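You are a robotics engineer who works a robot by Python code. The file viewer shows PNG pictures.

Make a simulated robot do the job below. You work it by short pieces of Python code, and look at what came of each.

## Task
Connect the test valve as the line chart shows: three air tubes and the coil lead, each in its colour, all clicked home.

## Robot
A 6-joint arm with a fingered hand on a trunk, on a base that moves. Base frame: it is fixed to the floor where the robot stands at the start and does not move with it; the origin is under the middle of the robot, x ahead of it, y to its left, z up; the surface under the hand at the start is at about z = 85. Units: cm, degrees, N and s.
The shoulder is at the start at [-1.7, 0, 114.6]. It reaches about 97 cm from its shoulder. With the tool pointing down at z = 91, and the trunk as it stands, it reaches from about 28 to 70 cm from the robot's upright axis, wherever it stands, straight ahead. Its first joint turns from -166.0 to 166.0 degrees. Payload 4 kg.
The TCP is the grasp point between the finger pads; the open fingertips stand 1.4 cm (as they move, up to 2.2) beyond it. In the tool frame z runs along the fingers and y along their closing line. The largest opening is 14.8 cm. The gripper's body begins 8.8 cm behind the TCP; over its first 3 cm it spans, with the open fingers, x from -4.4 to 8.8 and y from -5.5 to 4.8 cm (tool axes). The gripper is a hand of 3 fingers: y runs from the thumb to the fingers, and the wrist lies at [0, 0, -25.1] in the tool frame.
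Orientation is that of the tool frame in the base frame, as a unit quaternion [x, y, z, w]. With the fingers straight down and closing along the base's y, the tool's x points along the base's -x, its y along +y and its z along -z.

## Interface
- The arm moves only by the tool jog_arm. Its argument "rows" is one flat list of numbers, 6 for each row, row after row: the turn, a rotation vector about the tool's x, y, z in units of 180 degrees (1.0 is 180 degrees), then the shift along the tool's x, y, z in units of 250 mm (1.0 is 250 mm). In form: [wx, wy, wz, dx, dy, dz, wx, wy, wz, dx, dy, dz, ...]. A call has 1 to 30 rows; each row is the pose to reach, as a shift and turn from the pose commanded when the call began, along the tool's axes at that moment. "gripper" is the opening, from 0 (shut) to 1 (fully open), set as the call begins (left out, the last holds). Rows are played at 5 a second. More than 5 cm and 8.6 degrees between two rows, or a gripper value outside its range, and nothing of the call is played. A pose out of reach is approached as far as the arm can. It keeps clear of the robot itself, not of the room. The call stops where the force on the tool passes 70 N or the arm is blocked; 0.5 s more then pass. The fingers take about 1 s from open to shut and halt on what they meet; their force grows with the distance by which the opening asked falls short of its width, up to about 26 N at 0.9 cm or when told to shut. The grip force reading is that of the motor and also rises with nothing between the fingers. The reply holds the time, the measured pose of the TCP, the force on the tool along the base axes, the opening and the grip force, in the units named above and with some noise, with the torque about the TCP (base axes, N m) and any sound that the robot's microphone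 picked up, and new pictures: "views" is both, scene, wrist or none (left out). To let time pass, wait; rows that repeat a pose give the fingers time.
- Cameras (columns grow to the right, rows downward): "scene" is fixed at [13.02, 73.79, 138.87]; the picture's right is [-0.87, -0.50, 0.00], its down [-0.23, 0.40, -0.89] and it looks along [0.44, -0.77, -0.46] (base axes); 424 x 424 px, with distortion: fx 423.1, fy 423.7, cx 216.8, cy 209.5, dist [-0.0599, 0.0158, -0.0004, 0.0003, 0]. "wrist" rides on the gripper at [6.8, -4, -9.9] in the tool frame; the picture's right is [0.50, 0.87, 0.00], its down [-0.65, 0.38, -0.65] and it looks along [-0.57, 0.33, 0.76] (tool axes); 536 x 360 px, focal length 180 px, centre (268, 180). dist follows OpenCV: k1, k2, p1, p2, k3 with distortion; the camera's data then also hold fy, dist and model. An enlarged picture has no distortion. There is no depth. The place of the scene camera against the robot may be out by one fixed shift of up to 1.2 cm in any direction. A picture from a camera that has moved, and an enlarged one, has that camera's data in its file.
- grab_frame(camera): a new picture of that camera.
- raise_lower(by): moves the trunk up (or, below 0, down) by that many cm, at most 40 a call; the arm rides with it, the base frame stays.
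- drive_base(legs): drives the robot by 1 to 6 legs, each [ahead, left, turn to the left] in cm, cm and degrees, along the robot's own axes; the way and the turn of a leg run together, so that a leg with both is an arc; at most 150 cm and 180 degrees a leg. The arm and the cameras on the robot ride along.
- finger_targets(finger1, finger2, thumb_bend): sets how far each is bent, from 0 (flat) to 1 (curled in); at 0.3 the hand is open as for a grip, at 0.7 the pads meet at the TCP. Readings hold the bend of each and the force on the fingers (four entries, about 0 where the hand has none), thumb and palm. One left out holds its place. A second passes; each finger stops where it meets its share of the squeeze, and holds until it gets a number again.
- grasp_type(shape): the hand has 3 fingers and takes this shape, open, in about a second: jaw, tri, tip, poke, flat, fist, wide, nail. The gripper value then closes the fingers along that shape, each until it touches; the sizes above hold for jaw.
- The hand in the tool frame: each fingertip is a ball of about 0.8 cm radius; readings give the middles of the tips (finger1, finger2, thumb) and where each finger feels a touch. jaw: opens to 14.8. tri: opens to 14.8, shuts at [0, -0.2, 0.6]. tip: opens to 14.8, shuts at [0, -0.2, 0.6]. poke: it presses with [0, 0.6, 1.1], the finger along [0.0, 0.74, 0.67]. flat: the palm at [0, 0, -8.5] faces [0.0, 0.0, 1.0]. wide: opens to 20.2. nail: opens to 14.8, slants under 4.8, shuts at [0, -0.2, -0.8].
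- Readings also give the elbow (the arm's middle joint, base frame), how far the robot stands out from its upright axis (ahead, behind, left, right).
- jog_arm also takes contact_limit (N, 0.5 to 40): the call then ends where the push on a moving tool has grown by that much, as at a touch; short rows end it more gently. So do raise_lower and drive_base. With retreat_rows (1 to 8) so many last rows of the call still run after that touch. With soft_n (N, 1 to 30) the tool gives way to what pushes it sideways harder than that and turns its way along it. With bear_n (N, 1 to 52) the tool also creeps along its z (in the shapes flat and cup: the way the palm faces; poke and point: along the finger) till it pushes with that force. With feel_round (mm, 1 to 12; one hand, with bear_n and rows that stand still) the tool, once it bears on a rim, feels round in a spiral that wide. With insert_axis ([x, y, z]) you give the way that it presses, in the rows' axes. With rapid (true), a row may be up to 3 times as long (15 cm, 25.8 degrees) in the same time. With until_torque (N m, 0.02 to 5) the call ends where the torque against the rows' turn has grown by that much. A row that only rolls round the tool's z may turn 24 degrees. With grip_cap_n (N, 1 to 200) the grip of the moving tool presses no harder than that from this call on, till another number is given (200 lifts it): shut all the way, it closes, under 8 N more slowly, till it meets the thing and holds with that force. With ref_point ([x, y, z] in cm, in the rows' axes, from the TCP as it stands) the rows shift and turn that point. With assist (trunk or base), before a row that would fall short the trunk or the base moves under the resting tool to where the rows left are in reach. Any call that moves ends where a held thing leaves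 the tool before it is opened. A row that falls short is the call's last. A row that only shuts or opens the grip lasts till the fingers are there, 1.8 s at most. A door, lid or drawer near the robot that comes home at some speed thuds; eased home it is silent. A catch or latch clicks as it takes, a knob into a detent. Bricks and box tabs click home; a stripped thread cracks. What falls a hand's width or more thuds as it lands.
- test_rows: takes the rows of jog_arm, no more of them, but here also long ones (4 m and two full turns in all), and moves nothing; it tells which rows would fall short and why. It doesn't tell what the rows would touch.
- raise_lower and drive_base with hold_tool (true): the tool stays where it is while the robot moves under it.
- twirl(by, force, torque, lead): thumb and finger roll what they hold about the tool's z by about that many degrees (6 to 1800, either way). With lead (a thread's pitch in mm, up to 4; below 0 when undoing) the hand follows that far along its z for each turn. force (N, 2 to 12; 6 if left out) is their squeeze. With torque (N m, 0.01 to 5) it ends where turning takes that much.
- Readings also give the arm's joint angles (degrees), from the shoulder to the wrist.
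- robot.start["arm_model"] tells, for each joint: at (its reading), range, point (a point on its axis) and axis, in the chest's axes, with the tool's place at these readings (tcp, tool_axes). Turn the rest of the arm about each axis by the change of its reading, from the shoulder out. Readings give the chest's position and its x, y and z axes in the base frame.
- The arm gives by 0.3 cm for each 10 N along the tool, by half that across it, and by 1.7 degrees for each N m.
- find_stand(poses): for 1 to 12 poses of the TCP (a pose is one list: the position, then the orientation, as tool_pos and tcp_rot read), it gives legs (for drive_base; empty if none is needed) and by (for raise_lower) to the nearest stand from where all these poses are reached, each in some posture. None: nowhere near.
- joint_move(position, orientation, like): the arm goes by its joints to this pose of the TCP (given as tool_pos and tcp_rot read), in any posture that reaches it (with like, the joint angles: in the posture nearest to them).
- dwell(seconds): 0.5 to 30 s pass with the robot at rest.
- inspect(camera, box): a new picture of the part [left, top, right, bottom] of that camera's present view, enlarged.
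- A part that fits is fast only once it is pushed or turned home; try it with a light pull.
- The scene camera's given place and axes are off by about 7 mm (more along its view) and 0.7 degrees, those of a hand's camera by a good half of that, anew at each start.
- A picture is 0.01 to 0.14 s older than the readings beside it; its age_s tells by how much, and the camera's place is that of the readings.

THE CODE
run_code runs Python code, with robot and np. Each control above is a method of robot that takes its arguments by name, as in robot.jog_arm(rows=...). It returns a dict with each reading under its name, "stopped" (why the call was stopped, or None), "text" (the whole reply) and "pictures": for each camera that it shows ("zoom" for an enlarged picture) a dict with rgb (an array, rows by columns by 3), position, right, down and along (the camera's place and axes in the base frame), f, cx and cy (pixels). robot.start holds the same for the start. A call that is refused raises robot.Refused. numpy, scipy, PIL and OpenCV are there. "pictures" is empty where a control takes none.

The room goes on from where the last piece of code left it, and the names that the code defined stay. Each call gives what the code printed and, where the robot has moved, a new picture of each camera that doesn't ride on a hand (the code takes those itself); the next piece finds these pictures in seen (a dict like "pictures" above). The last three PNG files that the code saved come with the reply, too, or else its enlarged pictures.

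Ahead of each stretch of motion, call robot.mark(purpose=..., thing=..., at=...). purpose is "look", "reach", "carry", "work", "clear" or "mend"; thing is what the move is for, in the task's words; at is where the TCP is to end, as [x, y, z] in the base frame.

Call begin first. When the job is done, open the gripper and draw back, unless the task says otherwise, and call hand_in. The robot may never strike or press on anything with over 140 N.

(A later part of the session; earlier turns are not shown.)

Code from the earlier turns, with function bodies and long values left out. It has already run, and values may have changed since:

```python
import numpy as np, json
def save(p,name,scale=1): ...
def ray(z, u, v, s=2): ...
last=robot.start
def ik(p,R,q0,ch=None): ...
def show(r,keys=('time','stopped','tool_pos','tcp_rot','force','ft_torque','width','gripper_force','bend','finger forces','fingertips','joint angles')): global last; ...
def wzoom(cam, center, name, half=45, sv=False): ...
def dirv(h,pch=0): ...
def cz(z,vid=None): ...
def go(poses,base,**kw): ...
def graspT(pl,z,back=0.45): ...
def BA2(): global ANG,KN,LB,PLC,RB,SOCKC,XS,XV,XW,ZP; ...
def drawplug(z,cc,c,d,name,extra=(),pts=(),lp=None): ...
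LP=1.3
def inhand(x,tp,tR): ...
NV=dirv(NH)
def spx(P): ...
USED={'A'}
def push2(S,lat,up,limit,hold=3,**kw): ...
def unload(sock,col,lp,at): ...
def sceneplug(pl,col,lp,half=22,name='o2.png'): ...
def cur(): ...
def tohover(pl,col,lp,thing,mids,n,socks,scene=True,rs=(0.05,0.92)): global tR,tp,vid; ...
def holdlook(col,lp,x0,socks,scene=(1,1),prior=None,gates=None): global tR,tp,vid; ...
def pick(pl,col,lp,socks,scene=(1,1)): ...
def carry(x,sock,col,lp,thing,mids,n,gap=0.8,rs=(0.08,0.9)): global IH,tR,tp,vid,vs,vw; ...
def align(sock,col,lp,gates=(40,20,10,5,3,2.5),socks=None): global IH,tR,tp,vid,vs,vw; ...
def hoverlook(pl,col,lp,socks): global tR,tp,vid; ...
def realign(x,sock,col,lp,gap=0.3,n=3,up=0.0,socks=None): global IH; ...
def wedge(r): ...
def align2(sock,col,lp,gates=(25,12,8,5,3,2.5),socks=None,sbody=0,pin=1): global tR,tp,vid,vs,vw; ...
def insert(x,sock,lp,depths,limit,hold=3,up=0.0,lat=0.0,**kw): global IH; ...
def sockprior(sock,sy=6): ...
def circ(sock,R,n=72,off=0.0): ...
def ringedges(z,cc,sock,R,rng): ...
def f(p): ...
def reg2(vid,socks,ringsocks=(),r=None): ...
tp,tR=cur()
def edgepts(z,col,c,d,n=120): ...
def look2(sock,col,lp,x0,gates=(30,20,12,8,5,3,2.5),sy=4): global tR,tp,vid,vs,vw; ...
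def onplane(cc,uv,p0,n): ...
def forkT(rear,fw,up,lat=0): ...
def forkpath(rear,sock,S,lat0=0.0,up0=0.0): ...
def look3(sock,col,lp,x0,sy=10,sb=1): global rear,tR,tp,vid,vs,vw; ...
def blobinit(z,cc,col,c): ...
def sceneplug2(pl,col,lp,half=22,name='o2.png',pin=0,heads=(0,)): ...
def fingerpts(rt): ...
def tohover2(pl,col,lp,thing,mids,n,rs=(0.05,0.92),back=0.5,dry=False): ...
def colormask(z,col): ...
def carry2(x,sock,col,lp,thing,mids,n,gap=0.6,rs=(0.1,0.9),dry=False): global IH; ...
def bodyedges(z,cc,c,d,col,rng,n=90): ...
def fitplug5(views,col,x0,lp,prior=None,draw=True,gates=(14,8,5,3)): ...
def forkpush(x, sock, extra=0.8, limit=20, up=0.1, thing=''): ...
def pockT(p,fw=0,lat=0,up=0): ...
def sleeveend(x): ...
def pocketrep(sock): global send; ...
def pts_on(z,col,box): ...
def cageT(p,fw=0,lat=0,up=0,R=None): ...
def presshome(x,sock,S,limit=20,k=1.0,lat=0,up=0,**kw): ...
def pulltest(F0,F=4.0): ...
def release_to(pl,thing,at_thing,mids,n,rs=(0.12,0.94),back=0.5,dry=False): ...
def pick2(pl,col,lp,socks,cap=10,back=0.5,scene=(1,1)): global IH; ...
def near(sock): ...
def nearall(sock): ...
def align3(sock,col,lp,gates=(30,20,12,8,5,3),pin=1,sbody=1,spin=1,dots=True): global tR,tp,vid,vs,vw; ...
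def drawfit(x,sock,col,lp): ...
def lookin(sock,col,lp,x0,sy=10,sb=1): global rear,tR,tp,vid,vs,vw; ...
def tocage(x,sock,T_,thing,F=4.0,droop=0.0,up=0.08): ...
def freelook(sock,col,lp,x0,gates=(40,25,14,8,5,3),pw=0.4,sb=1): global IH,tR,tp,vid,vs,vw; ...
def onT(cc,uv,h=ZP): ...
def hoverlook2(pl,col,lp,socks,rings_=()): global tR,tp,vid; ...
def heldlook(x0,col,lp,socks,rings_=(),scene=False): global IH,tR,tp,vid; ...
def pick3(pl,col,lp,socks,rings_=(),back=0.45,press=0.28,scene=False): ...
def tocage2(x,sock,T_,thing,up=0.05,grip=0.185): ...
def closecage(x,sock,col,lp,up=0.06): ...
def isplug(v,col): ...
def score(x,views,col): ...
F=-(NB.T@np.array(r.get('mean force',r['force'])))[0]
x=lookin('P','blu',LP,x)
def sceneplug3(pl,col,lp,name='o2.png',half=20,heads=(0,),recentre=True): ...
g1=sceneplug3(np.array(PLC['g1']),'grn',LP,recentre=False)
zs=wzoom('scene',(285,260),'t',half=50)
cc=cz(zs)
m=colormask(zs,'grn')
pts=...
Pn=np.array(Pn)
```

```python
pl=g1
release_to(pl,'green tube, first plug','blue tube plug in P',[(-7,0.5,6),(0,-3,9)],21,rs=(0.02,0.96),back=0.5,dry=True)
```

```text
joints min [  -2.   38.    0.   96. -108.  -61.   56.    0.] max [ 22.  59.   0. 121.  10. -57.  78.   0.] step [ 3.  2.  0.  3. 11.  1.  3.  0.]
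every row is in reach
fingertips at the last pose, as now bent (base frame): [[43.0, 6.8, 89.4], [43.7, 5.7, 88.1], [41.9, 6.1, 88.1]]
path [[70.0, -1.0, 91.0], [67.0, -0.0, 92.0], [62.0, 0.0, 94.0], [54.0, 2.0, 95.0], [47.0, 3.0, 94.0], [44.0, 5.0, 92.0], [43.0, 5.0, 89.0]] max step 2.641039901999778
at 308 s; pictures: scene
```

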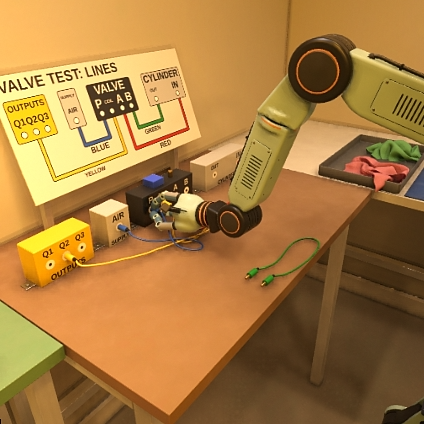

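```python
r=release_to(pl,'green tube, first plug','blue tube plug in P',[(-7,0.5,6),(0,-3,9)],21,rs=(0.02,0.96),back=0.5)
pl=hoverlook2(pl,'grn',LP,[],[])
```

```text
joints min [  -2.   38.    0.   96. -108.  -61.   56.    0.] max [ 22.  59.   0. 121.  10. -57.  78.   0.] step [ 3.  2.  0.  3. 11.  1.  3.  0.]
every row is in reach
fingertips at the last pose, as now bent (base frame): [[43.0, 6.8, 89.4], [43.7, 5.7, 88.1], [41.9, 6.1, 88.1]]
path [[70.0, -1.0, 91.0], [67.0, -0.0, 92.0], [62.0, 0.0, 94.0], [54.0, 2.0, 95.0], [47.0, 3.0, 94.0], [44.0, 5.0, 92.0], [43.0, 5.0, 89.0]] max step 2.641039901999778
{'time': 310.6, 'stopped': None, 'tool_pos': [70.51, -1.01, 89.87], 'tcp_rot': [0.773, 0.159, 0.582, 0.195], 'force': [-0.4, -0.6, 0.5], 'ft_torque': [0.01, -0.01, -0.03], 'width': 2.18, 'gripper_force': 0.1, 'bend': [0.64, 0.64, 0.64], 'finger forces': [0.0, 0.1, 0.0, 0.0, 0.0, 0.0], 'fingertips': [[1.5, 0.9, 0.59], [-1.68, 0.84, 0.61], [-0.04, -1.85, 0.64]], 'joint angles': [-2.3, 56.7, 0.0, 101.3, 10.4, -60.3, 56.8]}
extra {"joints allow a turn about the tool's z of": [110.0, -220.0]}
{'time': 315.1, 'stopped': None, 'tool_pos': [42.71, 5.73, 88.87], 'tcp_rot': [0.515, 0.722, 0.42, -0.195], 'force': [-0.3, 0.0, 0.1], 'ft_torque': [0.0, 0.01, 0.01], 'width': 2.09, 'gripper_force': 0.0, 'bend': [0.64, 0.64, 0.64], 'finger forces': [0.0, 0.0, 0.0, 0.0, 0.0, 0.0], 'fingertips': [[1.5, 0.9, 0.59], [-1.61, 0.9, 0.59], [-0.04, -1.85, 0.64]], 'joint angles': [19.2, 44.1, 0.0, 116.2, -106.5, -60.2, 75.8]}
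extra {"joints allow a turn about the tool's z of": [90.0, -240.0]}
view w125 [] [ 0.03  0.02 -0.1  -0.01  0.04  0.02] prior [ 0.05  0.03 -0.16 -0.02  0.1   0.05] cost 0.8
plug [42.97  6.21 85.72 79.42  0.01] [0.01 0.01 0.01 0.13 0.1 ]
pinch rel [-0.45  0.19  2.26] tips [array([-0.59, -1.39,  2.08]), array([-0.54,  1.78,  2.05])]
at 315 s; pictures: scene, o0.png
```

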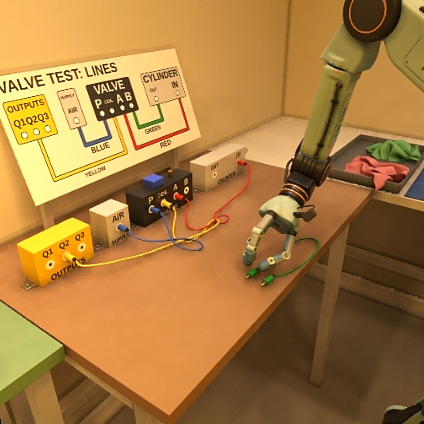

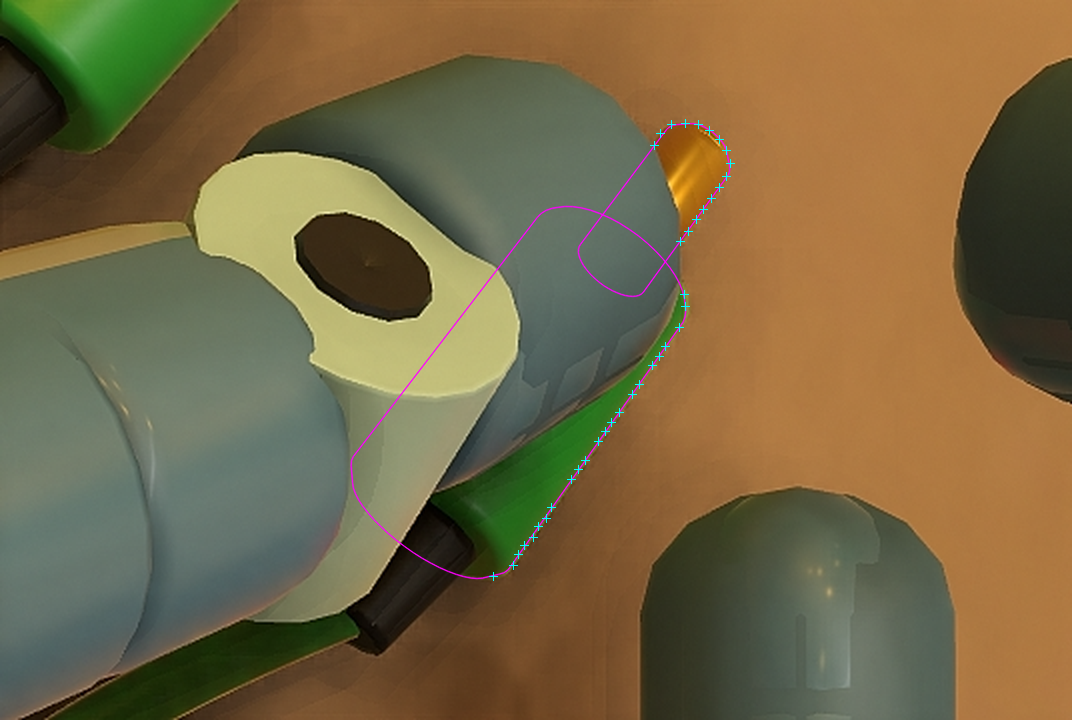

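```python
x=pick3(pl,'grn',LP,[],[],back=0.5,scene=True)
```

```text
{'time': 317.0, 'stopped': None, 'tool_pos': [42.74, 5.65, 86.76], 'tcp_rot': [0.511, 0.725, 0.418, -0.194], 'force': [-0.7, -0.8, 5.7], 'ft_torque': [0.0, 0.07, 0.03], 'width': 2.01, 'gripper_force': 0.1, 'bend': [0.64, 0.65, 0.65], 'finger forces': [0.0, 1.0, 0.0, 0.0, 5.3, 0.0], 'fingertips': [[1.5, 0.9, 0.59], [-1.45, 0.89, 0.62], [-0.02, -1.56, 0.51]], 'joint angles': [19.0, 47.1, 0.0, 114.5, -106.0, -59.5, 74.1]}
extra {'touch': [None, [-2.21, 0.81, 1.05], [-0.49, -1.72, 1.39]], "joints allow a turn about the tool's z of": [100.0, -240.0]}
{'time': 317.7, 'stopped': None, 'tool_pos': [42.82, 5.63, 86.81], 'tcp_rot': [0.511, 0.726, 0.418, -0.193], 'force': [-0.8, 1.3, 4.0], 'ft_torque': [0.0, 0.0, -0.01], 'width': 1.35, 'gripper_force': 8.0, 'bend': [0.68, 0.66, 0.66], 'finger forces': [0.1, 1.6, 0.0, 0.0, 4.0, 0.0], 'fingertips': [[1.14, 0.66, 0.62], [-1.34, 0.89, 0.52], [-0.01, -1.38, 0.48]], 'joint angles': [19.1, 47.2, 0.0, 114.5, -106.0, -59.5, 73.9]}
extra {'mean force': [-0.8, -0.09, 5.06], 'touch': [None, [-1.03, 0.32, 0.67], [-0.54, -1.21, 1.09]], "joints allow a turn about the tool's z of": [100.0, -240.0]}
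(28.2, 2.63)
{'time': 318.7, 'stopped': None, 'tool_pos': [42.7, 5.55, 86.64], 'tcp_rot': [0.512, 0.725, 0.418, -0.193], 'force': [-1.3, -0.4, 1.1], 'ft_torque': [-0.04, -0.01, -0.01], 'width': 0.74, 'gripper_force': 6.7, 'bend': [0.67, 0.68, 0.67], 'finger forces': [0.0, 6.3, 0.1, 0.0, 7.3, 0.0], 'fingertips': [[1.23, 0.75, 0.58], [-1.01, 0.86, 0.46], [-0.03, -1.13, 0.56]], 'joint angles': [19.0, 47.3, 0.0, 114.5, -105.9, -59.4, 73.8]}
extra {'mean force': [-0.47, -0.22, 1.37], 'touch': [None, [-0.88, 0.36, 0.55], [-0.33, -0.8, 0.67]]}
(18.0, 2.22)
view w126 [] [-0.02 -0.01 -0.14  0.08  0.04 -0.04] prior [-0.03 -0.02 -0.22  0.19  0.1  -0.09] cost 2.1
plug [42.95  6.27 85.73 83.58 -0.08] sd [0.01 0.   0.01 0.2  0.22]
in hand: centre [ 0.74 -0.11 -0.99] yaw 4.0 pitch 0.2 tips rel [array([0.56, 0.07, 1.83]), array([-0.62, -1.14,  0.36]), array([-0.62,  1.07,  0.18])]
at 319 s; pictures: scene, o0.png, o1.png
```

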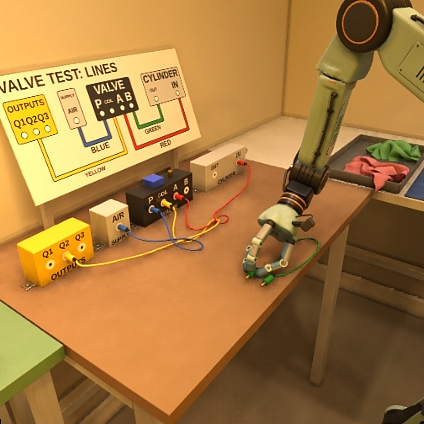

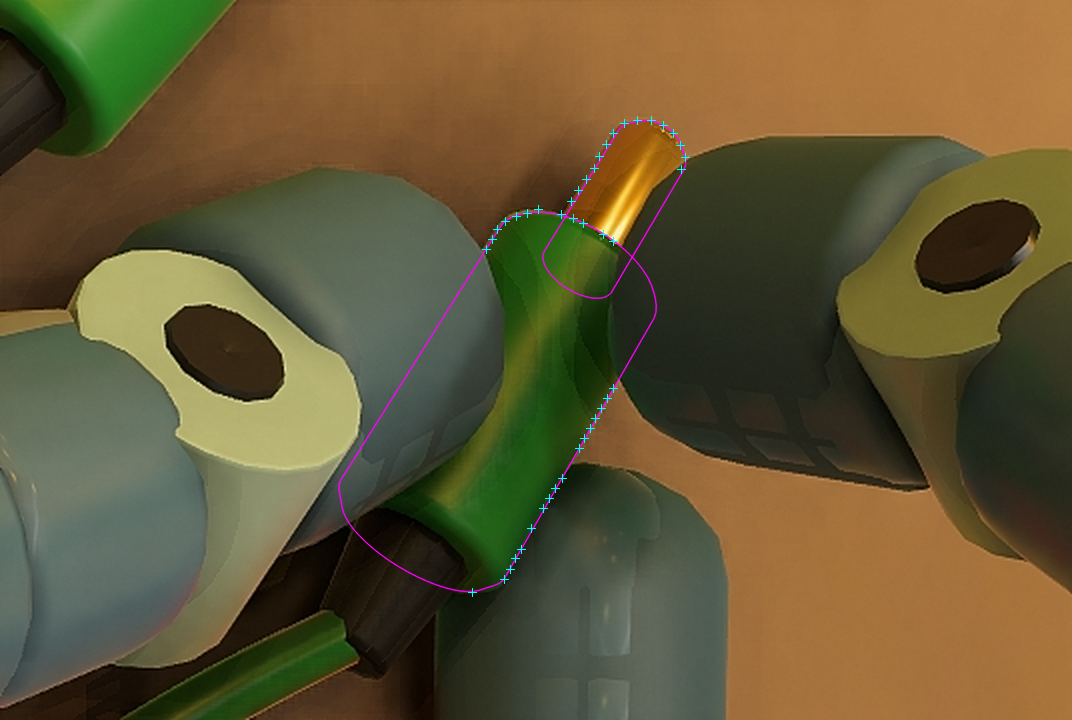

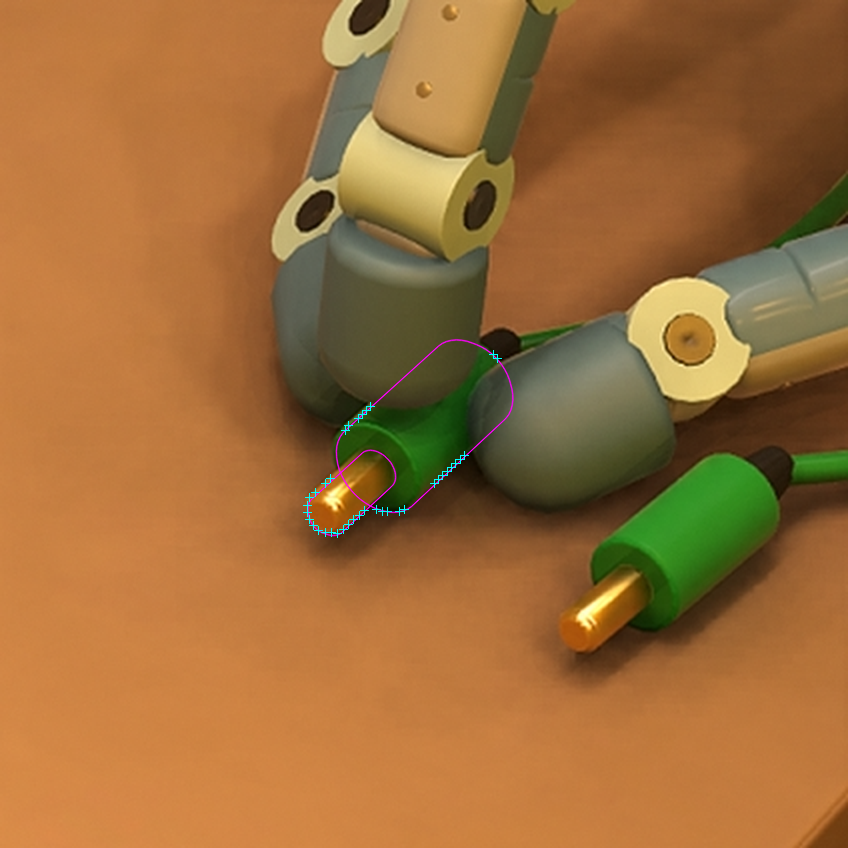

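```python
r=carry2(x,'OUT','grn',LP,'green tube, first plug to OUT',[(3,1,9),(-10,1.5,3)],29,gap=0.5,rs=(0.04,0.92))
x=align3('OUT','grn',LP)
```

```text
joints min [  19.   39.    0.   89. -107.  -60.   75.    0.] max [ 31.  52.   0. 116. -32. -25.  86.   0.] step [1. 1. 0. 2. 5. 3. 1. 0.]
every row is in reach
fingertips at the last pose, as now bent (base frame): [[69.6, -28.6, 91.0], [68.2, -29.7, 89.6], [68.5, -27.4, 89.4]]
path [[43.1, 5.5, 87.7], [43.7, 5.1, 88.8], [44.8, 3.8, 90.1], [46.3, 1.5, 91.3], [48.2, -1.8, 92.2], [50.5, -5.9, 92.8], [53.1, -10.4, 93.0], [55.8, -15.0, 92.9], [58.6, -19.2, 92.6], [61.1, -22.7, 92.1], [63.4, -25.2, 91.6], [65.3, -26.9, 91.1], [66.7, -27.8, 90.7], [67.8, -28.2, 90.4]] max step 2.6687315235047997
{'time': 324.8, 'stopped': None, 'tool_pos': [68.17, -28.34, 90.23], 'tcp_rot': [0.875, 0.155, 0.432, 0.156], 'force': [-0.1, -0.2, -0.7], 'ft_torque': [0.01, 0.01, 0.01], 'width': 0.74, 'gripper_force': 6.8, 'bend': [0.67, 0.68, 0.67], 'finger forces': [0.0, 5.8, 0.1, 0.0, 6.1, 0.0], 'fingertips': [[1.23, 0.75, 0.58], [-1.01, 0.86, 0.46], [-0.03, -1.13, 0.56]], 'joint angles': [26.1, 52.0, 0.0, 89.3, -35.9, -25.4, 86.0]}
extra {'touch': [None, [-0.86, 0.36, 0.64], [-0.31, -0.77, 0.62]], "joints allow a turn about the tool's z of": [80.0, -260.0]}
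wedge (16.0, 2.22)
view w127 [] [-0.08  0.03 -0.1   0.06 -0.03  0.  ] prior [-0.12  0.05 -0.16  0.15 -0.07  0.01] cost 1.4
with rings [('OUT', 48)] [-0.04 -0.02 -0.11  0.05 -0.05 -0.  ] cost 3.3
predicted: tip rel [-0.45 -0.04  0.02] front rel [-1.75 -0.04  0.02] yaw -0.1 pitch -0.1
tip rel [-0.46 -0.08  0.01] front rel [-1.76 -0.05 -0.01] yaw -1.1 pitch 1.1
[0.01 0.01 0.01 0.22 0.24]
in hand [ 0.73 -0.1  -1.05] was [ 0.74 -0.11 -0.99]
at 325 s; pictures: scene, o0.png, o1.png
```

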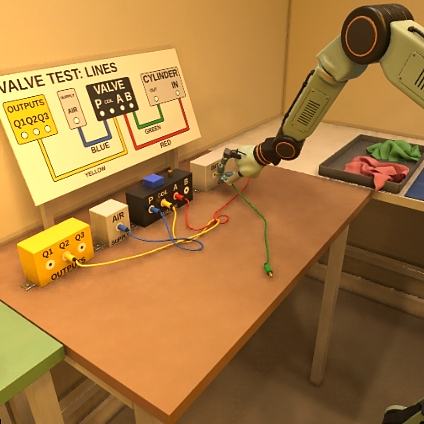

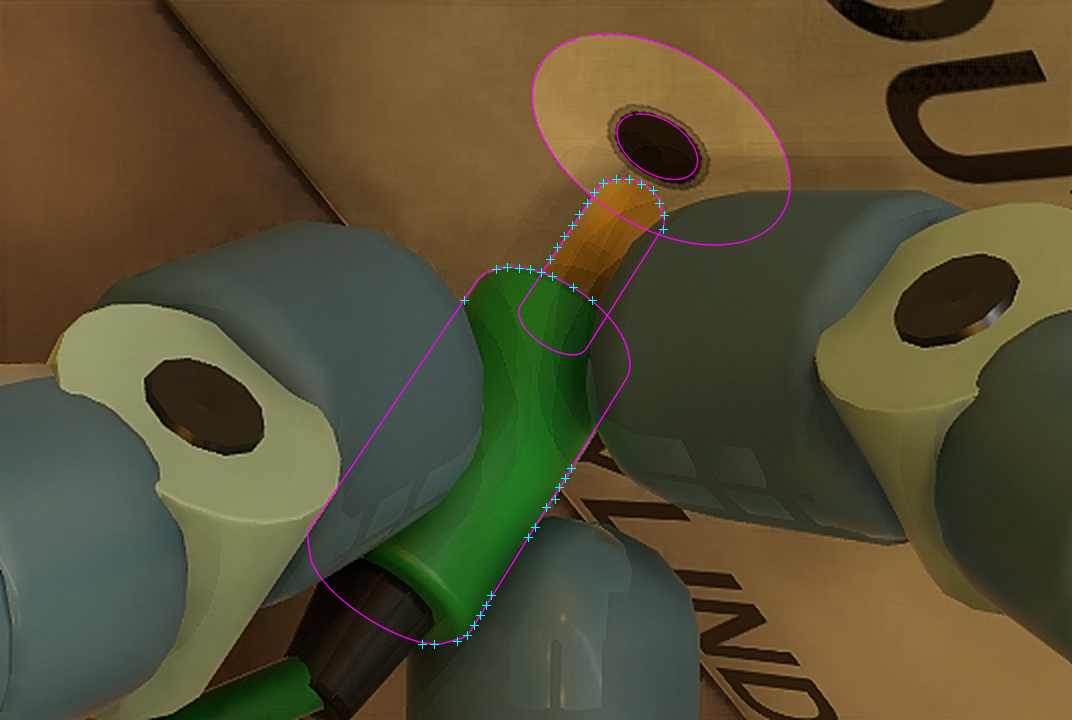

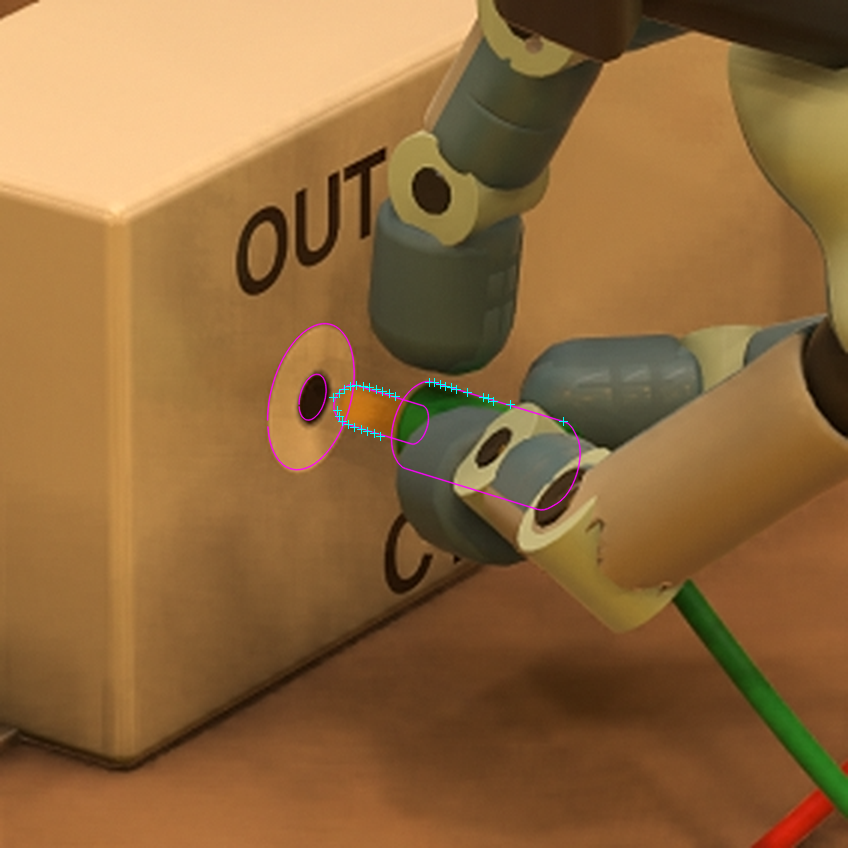

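```python
USED.add('OUT')
robot.mark(purpose='work',thing='green tube plug into OUT',at=[float(v) for v in tp+NV*1.05])
r=insert(x,'OUT',LP,[-0.33,-0.2,-0.08,0.03,0.14,0.24],limit=3.5,hold=1,grip_cap_n=14)
r=robot.finger_targets(finger1=0.693,finger2=0.75,thumb_bend=0.75);show(r);print(wedge(r))
x=align3('OUT','grn',LP,pin=0)
```

```text
{'time': 326.4, 'stopped': None, 'tool_pos': [68.94, -28.49, 90.29], 'tcp_rot': [0.876, 0.163, 0.428, 0.151], 'force': [0.0, 0.8, 0.1], 'ft_torque': [0.01, 0.05, 0.0], 'width': 0.74, 'gripper_force': 6.1, 'bend': [0.67, 0.68, 0.67], 'finger forces': [0.0, 5.7, 0.0, 0.0, 6.2, 0.0], 'fingertips': [[1.23, 0.75, 0.58], [-1.01, 0.86, 0.46], [-0.03, -1.13, 0.56]], 'joint angles': [26.2, 52.5, 0.0, 87.2, -40.9, -24.0, 90.4]}
extra {'touch': [None, [-0.83, 0.32, 0.64], [-0.28, -0.81, 0.55]], "joints allow a turn about the tool's z of": [80.0, -260.0]}
force (socket axes) [-0.08  0.8   0.1 ] heard None wedge (12.4, 2.22)
{'time': 327.3, 'stopped': None, 'tool_pos': [68.89, -28.46, 90.3], 'tcp_rot': [0.876, 0.163, 0.428, 0.151], 'force': [-1.3, 2.2, 0.0], 'ft_torque': [0.0, 0.01, 0.04], 'width': 0.29, 'gripper_force': 6.6, 'bend': [0.69, 0.67, 0.69], 'finger forces': [0.1, 6.0, 0.0, 0.0, 7.8, 0.1], 'fingertips': [[0.88, 0.52, 0.65], [-1.04, 1.03, 0.62], [0.06, -1.11, 0.6]], 'joint angles': [26.2, 52.5, 0.0, 87.3, -41.0, -24.0, 90.4]}
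extra {'mean force': [-0.94, 0.95, -0.1], 'touch': [None, [-0.87, 0.43, 0.67], [-0.38, -0.57, 0.7]]}
(13.2, 2.41)
view w128 [] [ 0.07  0.03 -0.08  0.04 -0.01  0.01] prior [ 0.12  0.04 -0.12  0.09 -0.02  0.03] cost 0.8
with rings [('OUT', 41)] [ 0.12  0.05 -0.05  0.04 -0.02  0.03] cost 1.9
predicted: tip rel [0.17 0.   0.07] front rel [-1.13  0.    0.06] yaw -0.1 pitch 0.4
tip rel [ 0.28 -0.01  0.03] front rel [-1.02 -0.06  0.  ] yaw 2.2 pitch 1.0
[0.01 0.02 0.02 0.77 0.95]
in hand [ 0.85 -0.2  -1.11] was [ 0.73 -0.1  -1.05]
at 327 s; pictures: scene, o0.png, o1.png
```

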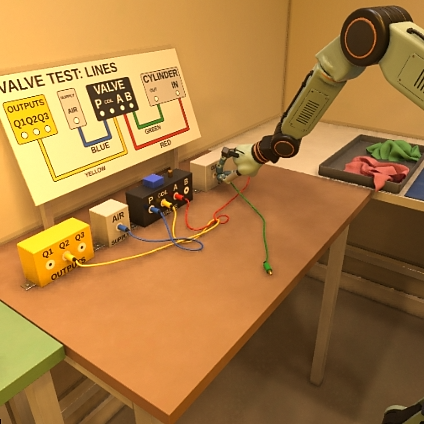

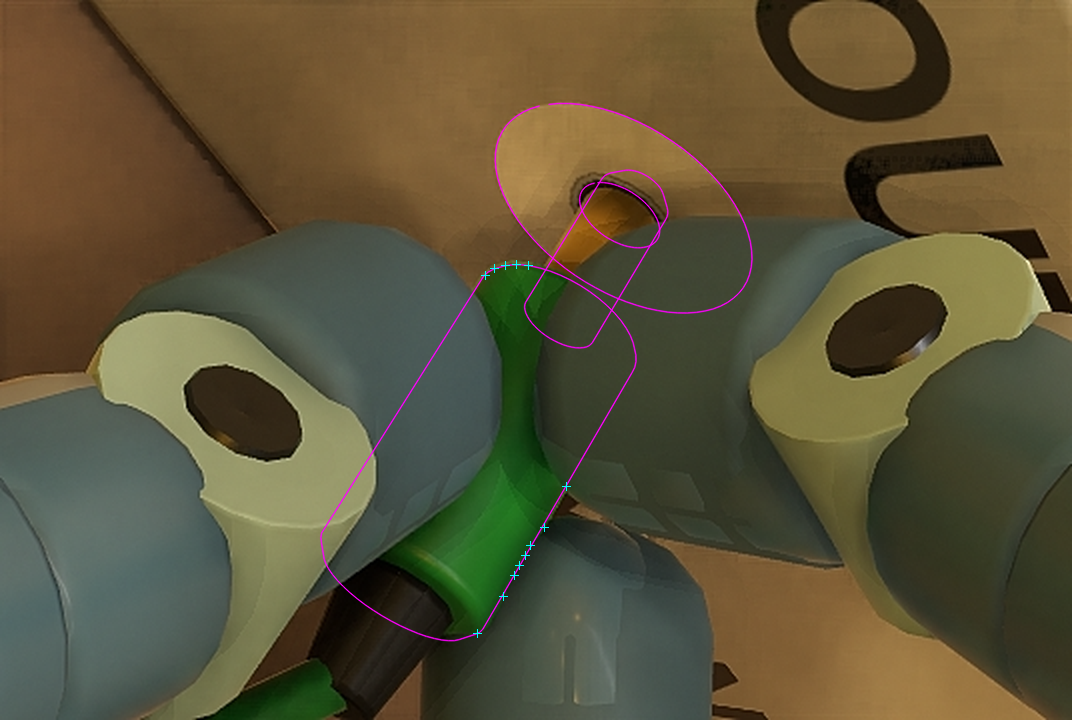

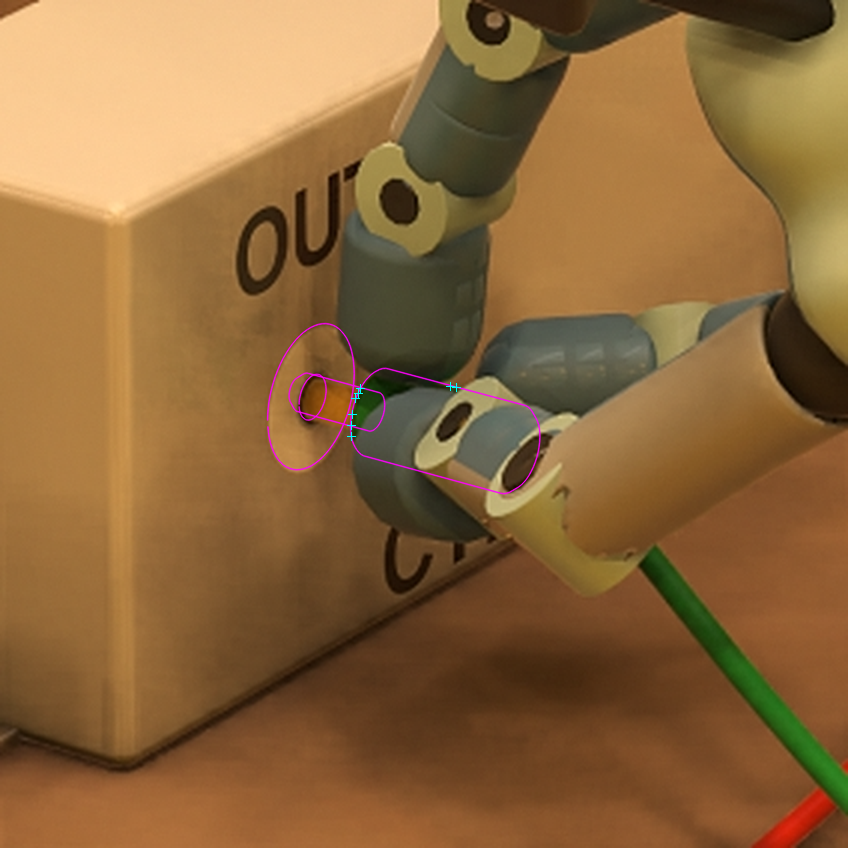

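```python
IH=inhand(x,tp,tR)
r=push2([0.07,0.15,0.23,0.31,0.39,0.47],0.1,-0.02,limit=6,hold=2);print(wedge(r))
x=lookin('OUT','grn',LP,IH)
```

```text
{'time': 329.1, 'stopped': None, 'tool_pos': [69.3, -28.48, 90.27], 'tcp_rot': [0.876, 0.164, 0.428, 0.151], 'force': [-2.9, 0.9, 0.4], 'ft_torque': [0.03, 0.01, 0.02], 'width': 0.29, 'gripper_force': 7.4, 'bend': [0.69, 0.67, 0.69], 'finger forces': [0.0, 6.3, 0.0, 0.1, 8.0, 0.0], 'fingertips': [[0.88, 0.52, 0.65], [-1.04, 1.03, 0.62], [0.06, -1.11, 0.6]], 'joint angles': [26.0, 52.8, 0.0, 86.3, -41.4, -23.4, 91.1]}
extra {'mean force': [-2.9, 1.58, 0.31], 'touch': [None, [-0.93, 0.41, 0.7], [-0.29, -0.56, 0.73]], "joints allow a turn about the tool's z of": [80.0, -260.0]}
force (socket axes) [-3.05  1.28  0.31]
[]
(14.4, 2.41)
view w129 [] [ 0.08 -0.01 -0.09  0.02 -0.01  0.03] prior [ 0.12 -0.01 -0.14  0.06 -0.01  0.08] cost 0.9
with rings [('OUT', 31)] [ 0.12  0.01 -0.05  0.02 -0.01  0.04] cost 2.1
tip rel [ 0.68 -0.01  0.  ] front rel [-0.62 -0.05 -0.01] yaw 1.7 pitch 0.7
edges 22 sd [0.01 0.02 0.02 0.95 1.21] cage rel [0.22 0.26 0.78] tips rel centre [array([0.31, 0.2 , 1.57]), array([-0.62, -1.16,  0.46]), array([-0.57,  1.25,  0.37])]
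at 329 s; pictures: scene, o0.png, o1.png
```

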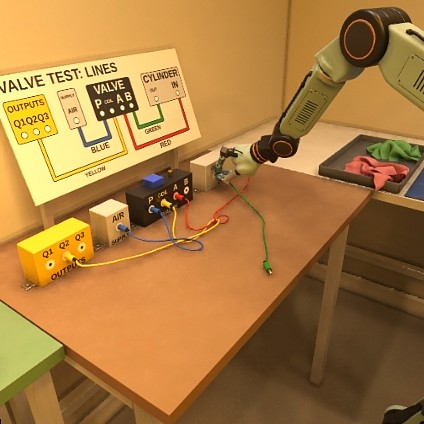

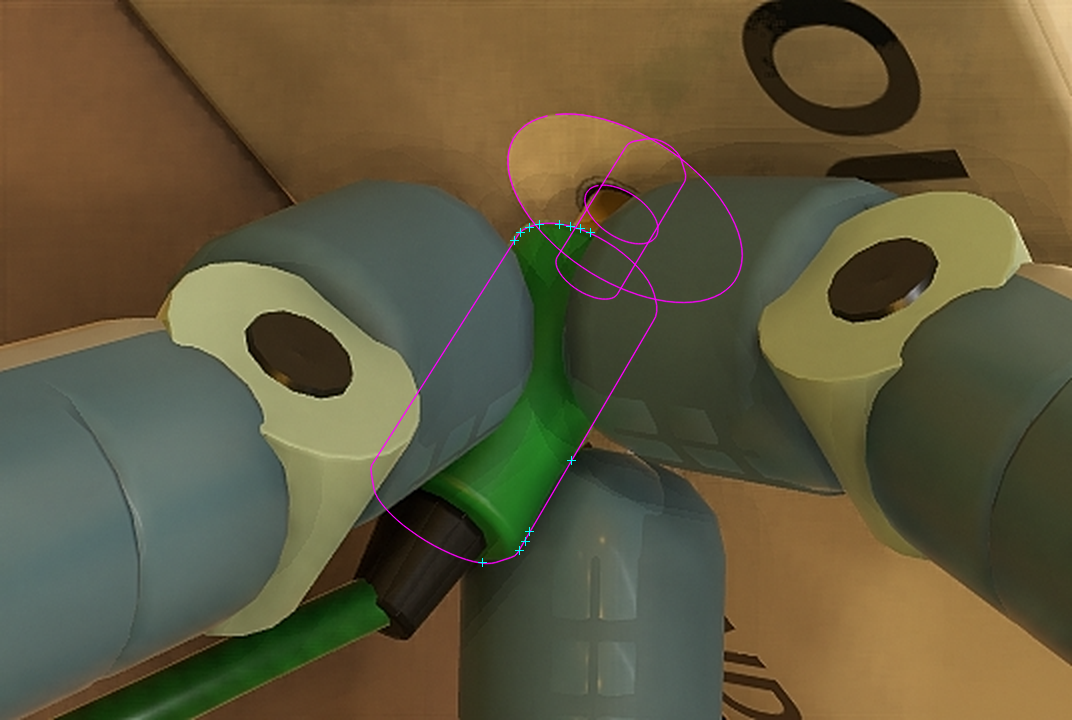

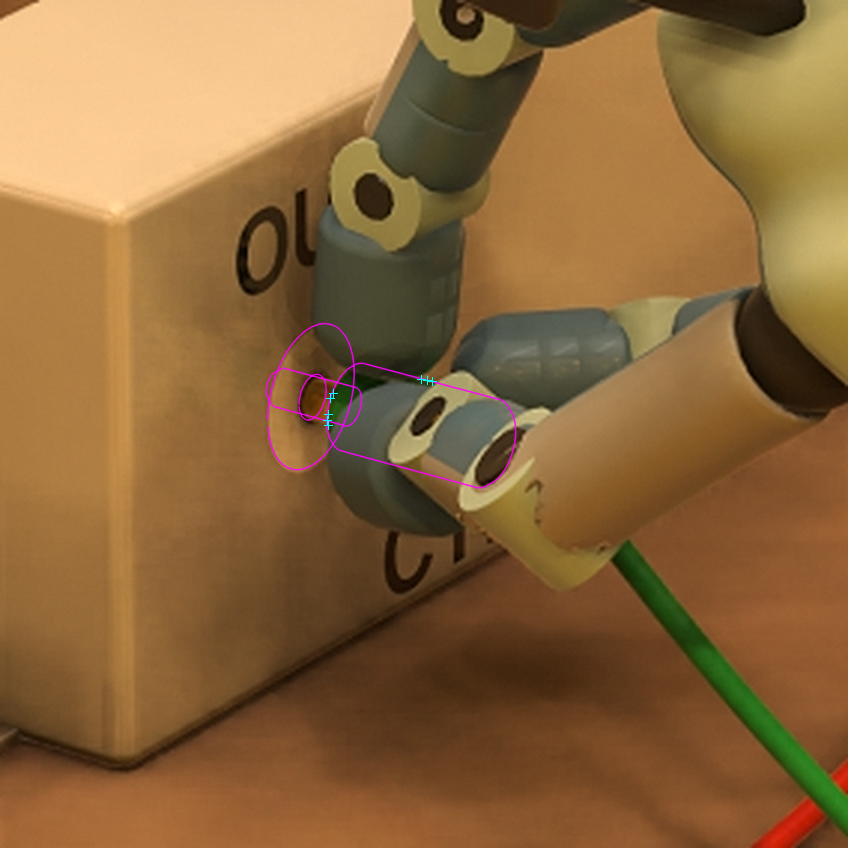

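```python
robot.mark(purpose='reach',thing='green tube plug in OUT, firm grip for pressing home',at=[float(v) for v in tp-NV*0.14])
r=go([(tp-NV*0.14,tR)],(tp,tR))
r=robot.finger_targets(finger2=0.61,thumb_bend=0.61);show(r)
x=lookin('OUT','grn',LP,x)
```

```text
{'time': 329.7, 'stopped': None, 'tool_pos': [69.29, -28.43, 90.27], 'tcp_rot': [0.876, 0.162, 0.428, 0.152], 'force': [-1.4, 0.6, -0.4], 'ft_torque': [-0.02, 0.0, 0.02], 'width': 0.29, 'gripper_force': 7.1, 'bend': [0.69, 0.67, 0.69], 'finger forces': [0.0, 6.4, 0.0, 0.0, 7.6, 0.1], 'fingertips': [[0.88, 0.52, 0.65], [-1.04, 1.03, 0.62], [0.06, -1.11, 0.6]], 'joint angles': [26.0, 52.8, 0.0, 86.5, -41.1, -23.6, 90.8]}
extra {'touch': [None, [-0.95, 0.35, 0.69], [-0.35, -0.53, 0.71]], "joints allow a turn about the tool's z of": [80.0, -260.0]}
{'time': 330.8, 'stopped': None, 'tool_pos': [69.31, -28.43, 90.22], 'tcp_rot': [0.876, 0.162, 0.428, 0.151], 'force': [-0.5, -0.2, 0.2], 'ft_torque': [-0.01, -0.01, 0.03], 'width': 1.6, 'gripper_force': 0.1, 'bend': [0.69, 0.61, 0.61], 'finger forces': [0.1, 0.0, 0.1, 0.0, 0.0, 0.1], 'fingertips': [[0.88, 0.52, 0.65], [-2.09, 1.35, 0.6], [-0.03, -2.54, 0.57]], 'joint angles': [26.0, 52.8, 0.0, 86.4, -41.0, -23.5, 90.7]}
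extra {'mean force': [0.02, 0.17, 0.23]}
view w130 [] [ 0.08 -0.01 -0.09  0.05 -0.   -0.02] prior [ 0.13 -0.01 -0.14  0.12 -0.   -0.05] cost 1.0
with rings [('OUT', 31)] [ 0.13  0.01 -0.04  0.04 -0.01 -0.01] cost 2.4
tip rel [0.67 0.   0.03] front rel [-0.62 -0.01 -0.05] yaw 0.4 pitch 3.7
edges 64 sd [0.01 0.01 0.01 0.42 0.57] cage rel [0.22 0.23 0.87] tips rel centre [array([0.31, 0.18, 1.63]), array([-1.11, -1.95, -0.08]), array([-0.99,  2.45, -0.19])]
at 331 s; pictures: scene, o0.png, o1.png
```

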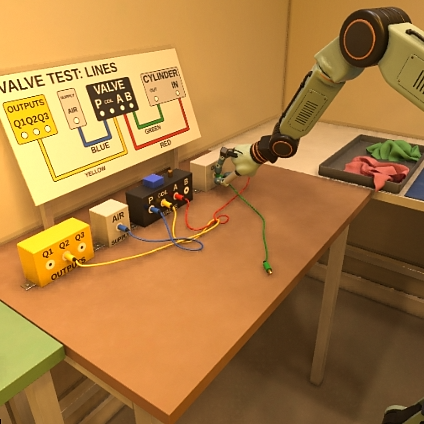

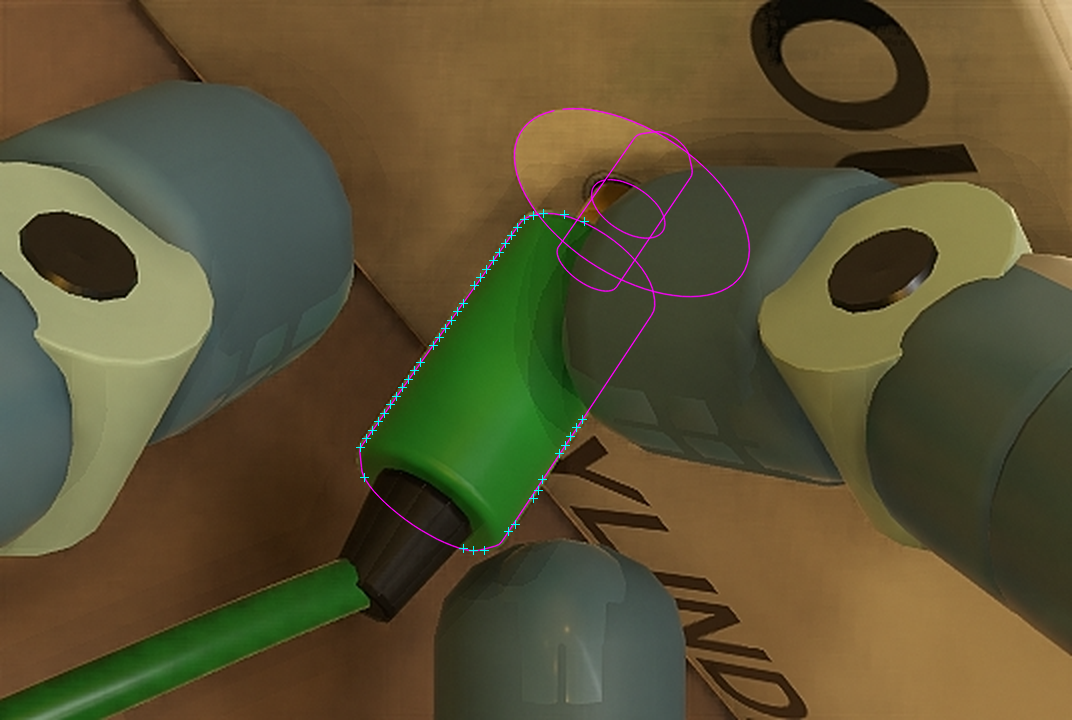

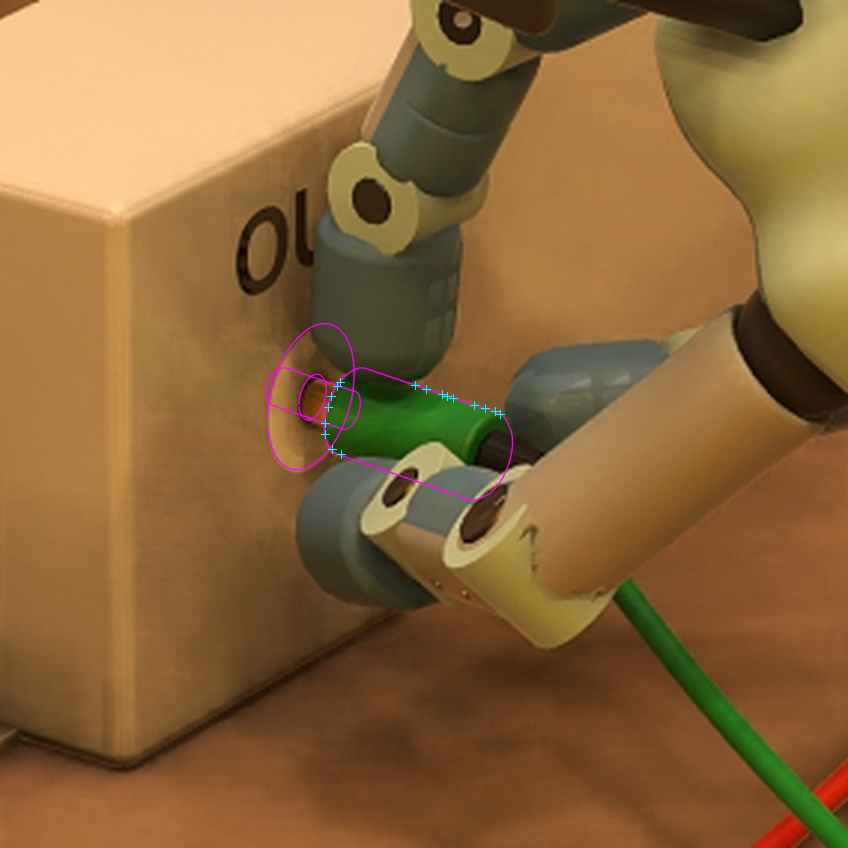

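```python
r=tocage2(x,'OUT',77,'green tube plug in OUT, firm grip for pressing home',grip=0.18)
x=lookin('OUT','grn',LP,x)
```

```text
cage from [0.22 0.23 0.87]
joints min [ 26.  53.   0.  87. -40. -57.  73.   0.] max [ 28.  63.   0.  90. -27. -24.  90.   0.] step [1. 3. 0. 1. 4. 8. 5. 0.]
every row is in reach
fingertips at the last pose, as now bent (base frame): [[69.8, -28.7, 90.1], [69.1, -30.8, 87.9], [69.5, -26.5, 87.9]]
{'time': 331.7, 'stopped': None, 'tool_pos': [69.09, -28.4, 90.59], 'tcp_rot': [0.865, 0.164, 0.448, 0.156], 'force': [0.7, 0.3, 0.4], 'ft_torque': [-0.01, -0.01, -0.01], 'width': 1.6, 'gripper_force': 0.1, 'bend': [0.69, 0.61, 0.61], 'finger forces': [0.0, 0.0, 0.1, 0.0, 0.0, 0.0], 'fingertips': [[0.88, 0.52, 0.65], [-2.22, 1.2, 0.6], [-0.03, -2.54, 0.57]], 'joint angles': [26.4, 52.9, 0.0, 87.9, -37.6, -27.4, 86.8]}
extra {"joints allow a turn about the tool's z of": [80.0, -260.0]}
{'time': 333.1, 'stopped': None, 'tool_pos': [68.94, -28.58, 89.21], 'tcp_rot': [0.767, 0.164, 0.59, 0.191], 'force': [-0.4, 0.3, 0.7], 'ft_torque': [0.03, -0.01, -0.02], 'width': 2.66, 'gripper_force': 0.0, 'bend': [0.63, 0.63, 0.63], 'finger forces': [0.0, 0.0, 0.1, 0.0, 0.0, 0.0], 'fingertips': [[1.91, 1.17, 0.5], [-1.93, 1.09, 0.57], [0.04, -2.16, 0.57]], 'joint angles': [28.4, 62.4, 0.0, 88.8, -27.3, -56.6, 73.5]}
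extra {"joints allow a turn about the tool's z of": [100.0, -240.0]}
view w131 [] [ 0.06 -0.02 -0.1   0.02 -0.03 -0.02] prior [ 0.1  -0.03 -0.16  0.04 -0.07 -0.04] cost 0.8
with rings [('OUT', 44)] [ 0.07 -0.1  -0.09  0.01 -0.03 -0.02] cost 4.4
tip rel [0.63 0.04 0.05] front rel [-0.67  0.03 -0.02] yaw 0.4 pitch 3.1
edges 87 sd [0.01 0.01 0.01 0.29 0.27] cage rel [ 0.   -0.07  0.  ] tips rel centre [array([-0.13, -0.13,  2.17]), array([-0.84, -1.98, -1.11]), array([-0.82,  1.82, -1.04])]
at 333 s; pictures: scene, o0.png, o1.png
```

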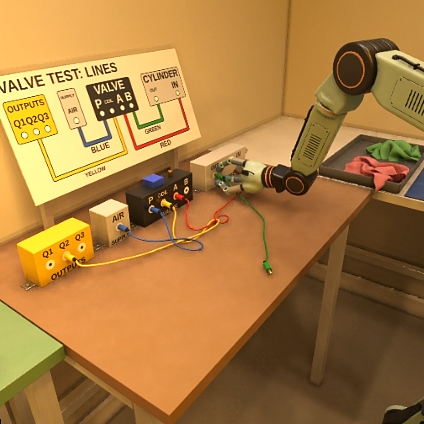

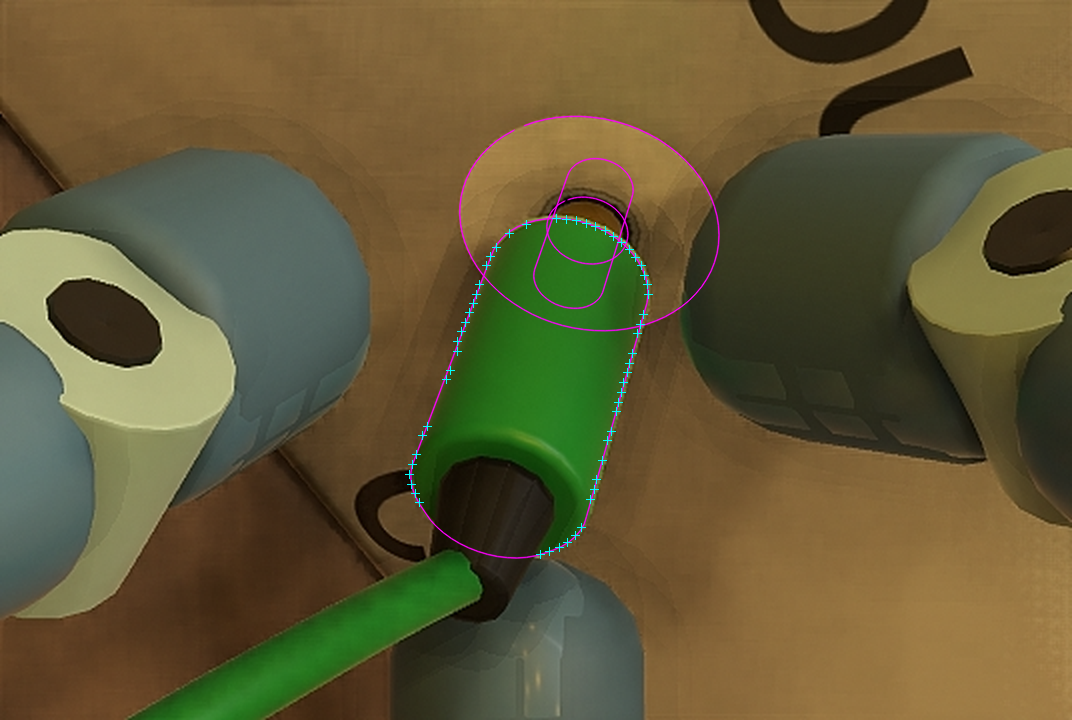

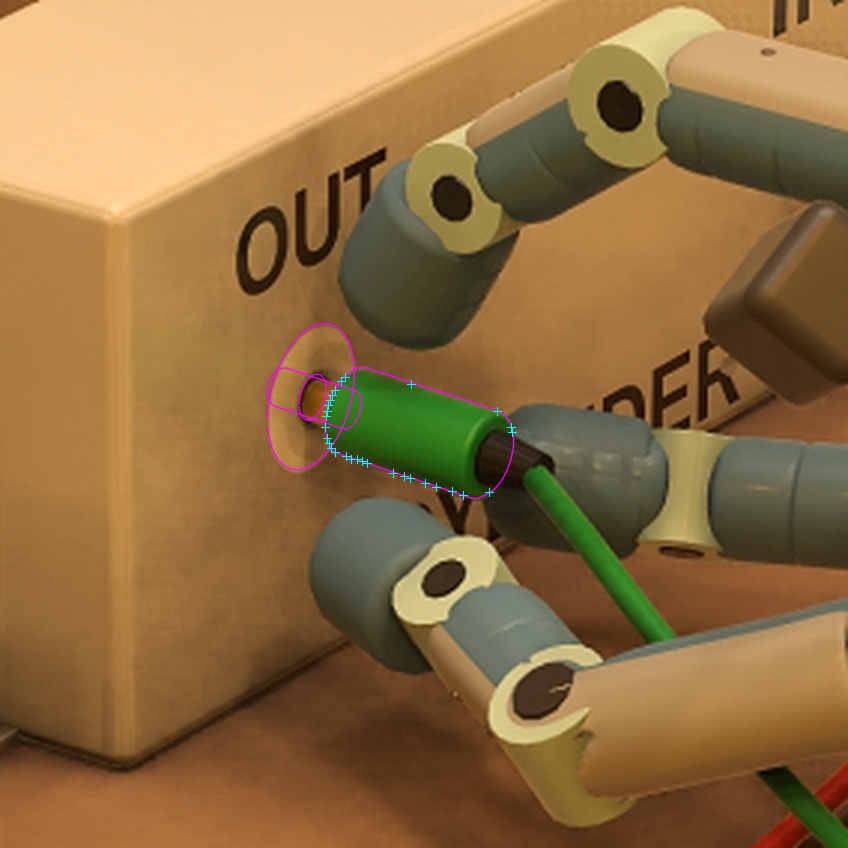

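```python
x=closecage(x,'OUT','grn',LP)
```

```text
{'time': 334.8, 'stopped': None, 'tool_pos': [69.02, -28.52, 89.17], 'tcp_rot': [0.767, 0.163, 0.59, 0.19], 'force': [2.2, 0.1, 1.2], 'ft_torque': [-0.02, -0.04, 0.02], 'width': 1.11, 'gripper_force': 7.2, 'bend': [0.68, 0.68, 0.67], 'finger forces': [4.8, 4.9, 0.1, 0.0, 4.7, 0.1], 'fingertips': [[1.03, 0.56, 0.5], [-1.03, 0.55, 0.57], [0.0, -1.33, 0.47]], 'joint angles': [28.4, 62.5, 0.0, 88.7, -27.2, -56.6, 73.5]}
extra {'touch': [[0.67, 0.27, 0.76], [-0.58, 0.34, 0.48], [-0.06, -0.78, 0.43]], "joints allow a turn about the tool's z of": [100.0, -240.0]}
force [2.18 0.32 1.2 ]
view w132 [] [ 0.07  0.08 -0.13  0.04 -0.01 -0.01] prior [ 0.1   0.13 -0.21  0.09 -0.02 -0.02] cost 1.6
with rings [('OUT', 34)] [ 0.1   0.06 -0.08  0.03 -0.02 -0.01] cost 3.4
tip rel [0.62 0.04 0.04] front rel [-0.68  0.03 -0.04] yaw 0.6 pitch 3.9
edges 50 sd [0.01 0.01 0.01 0.39 0.4 ] cage rel [0.11 0.   0.07] tips rel centre [array([-0.27,  0.03,  1.2 ]), array([-0.61, -0.99, -0.56]), array([-0.72,  1.15, -0.58])]
at 335 s; pictures: scene, o0.png, o1.png
```

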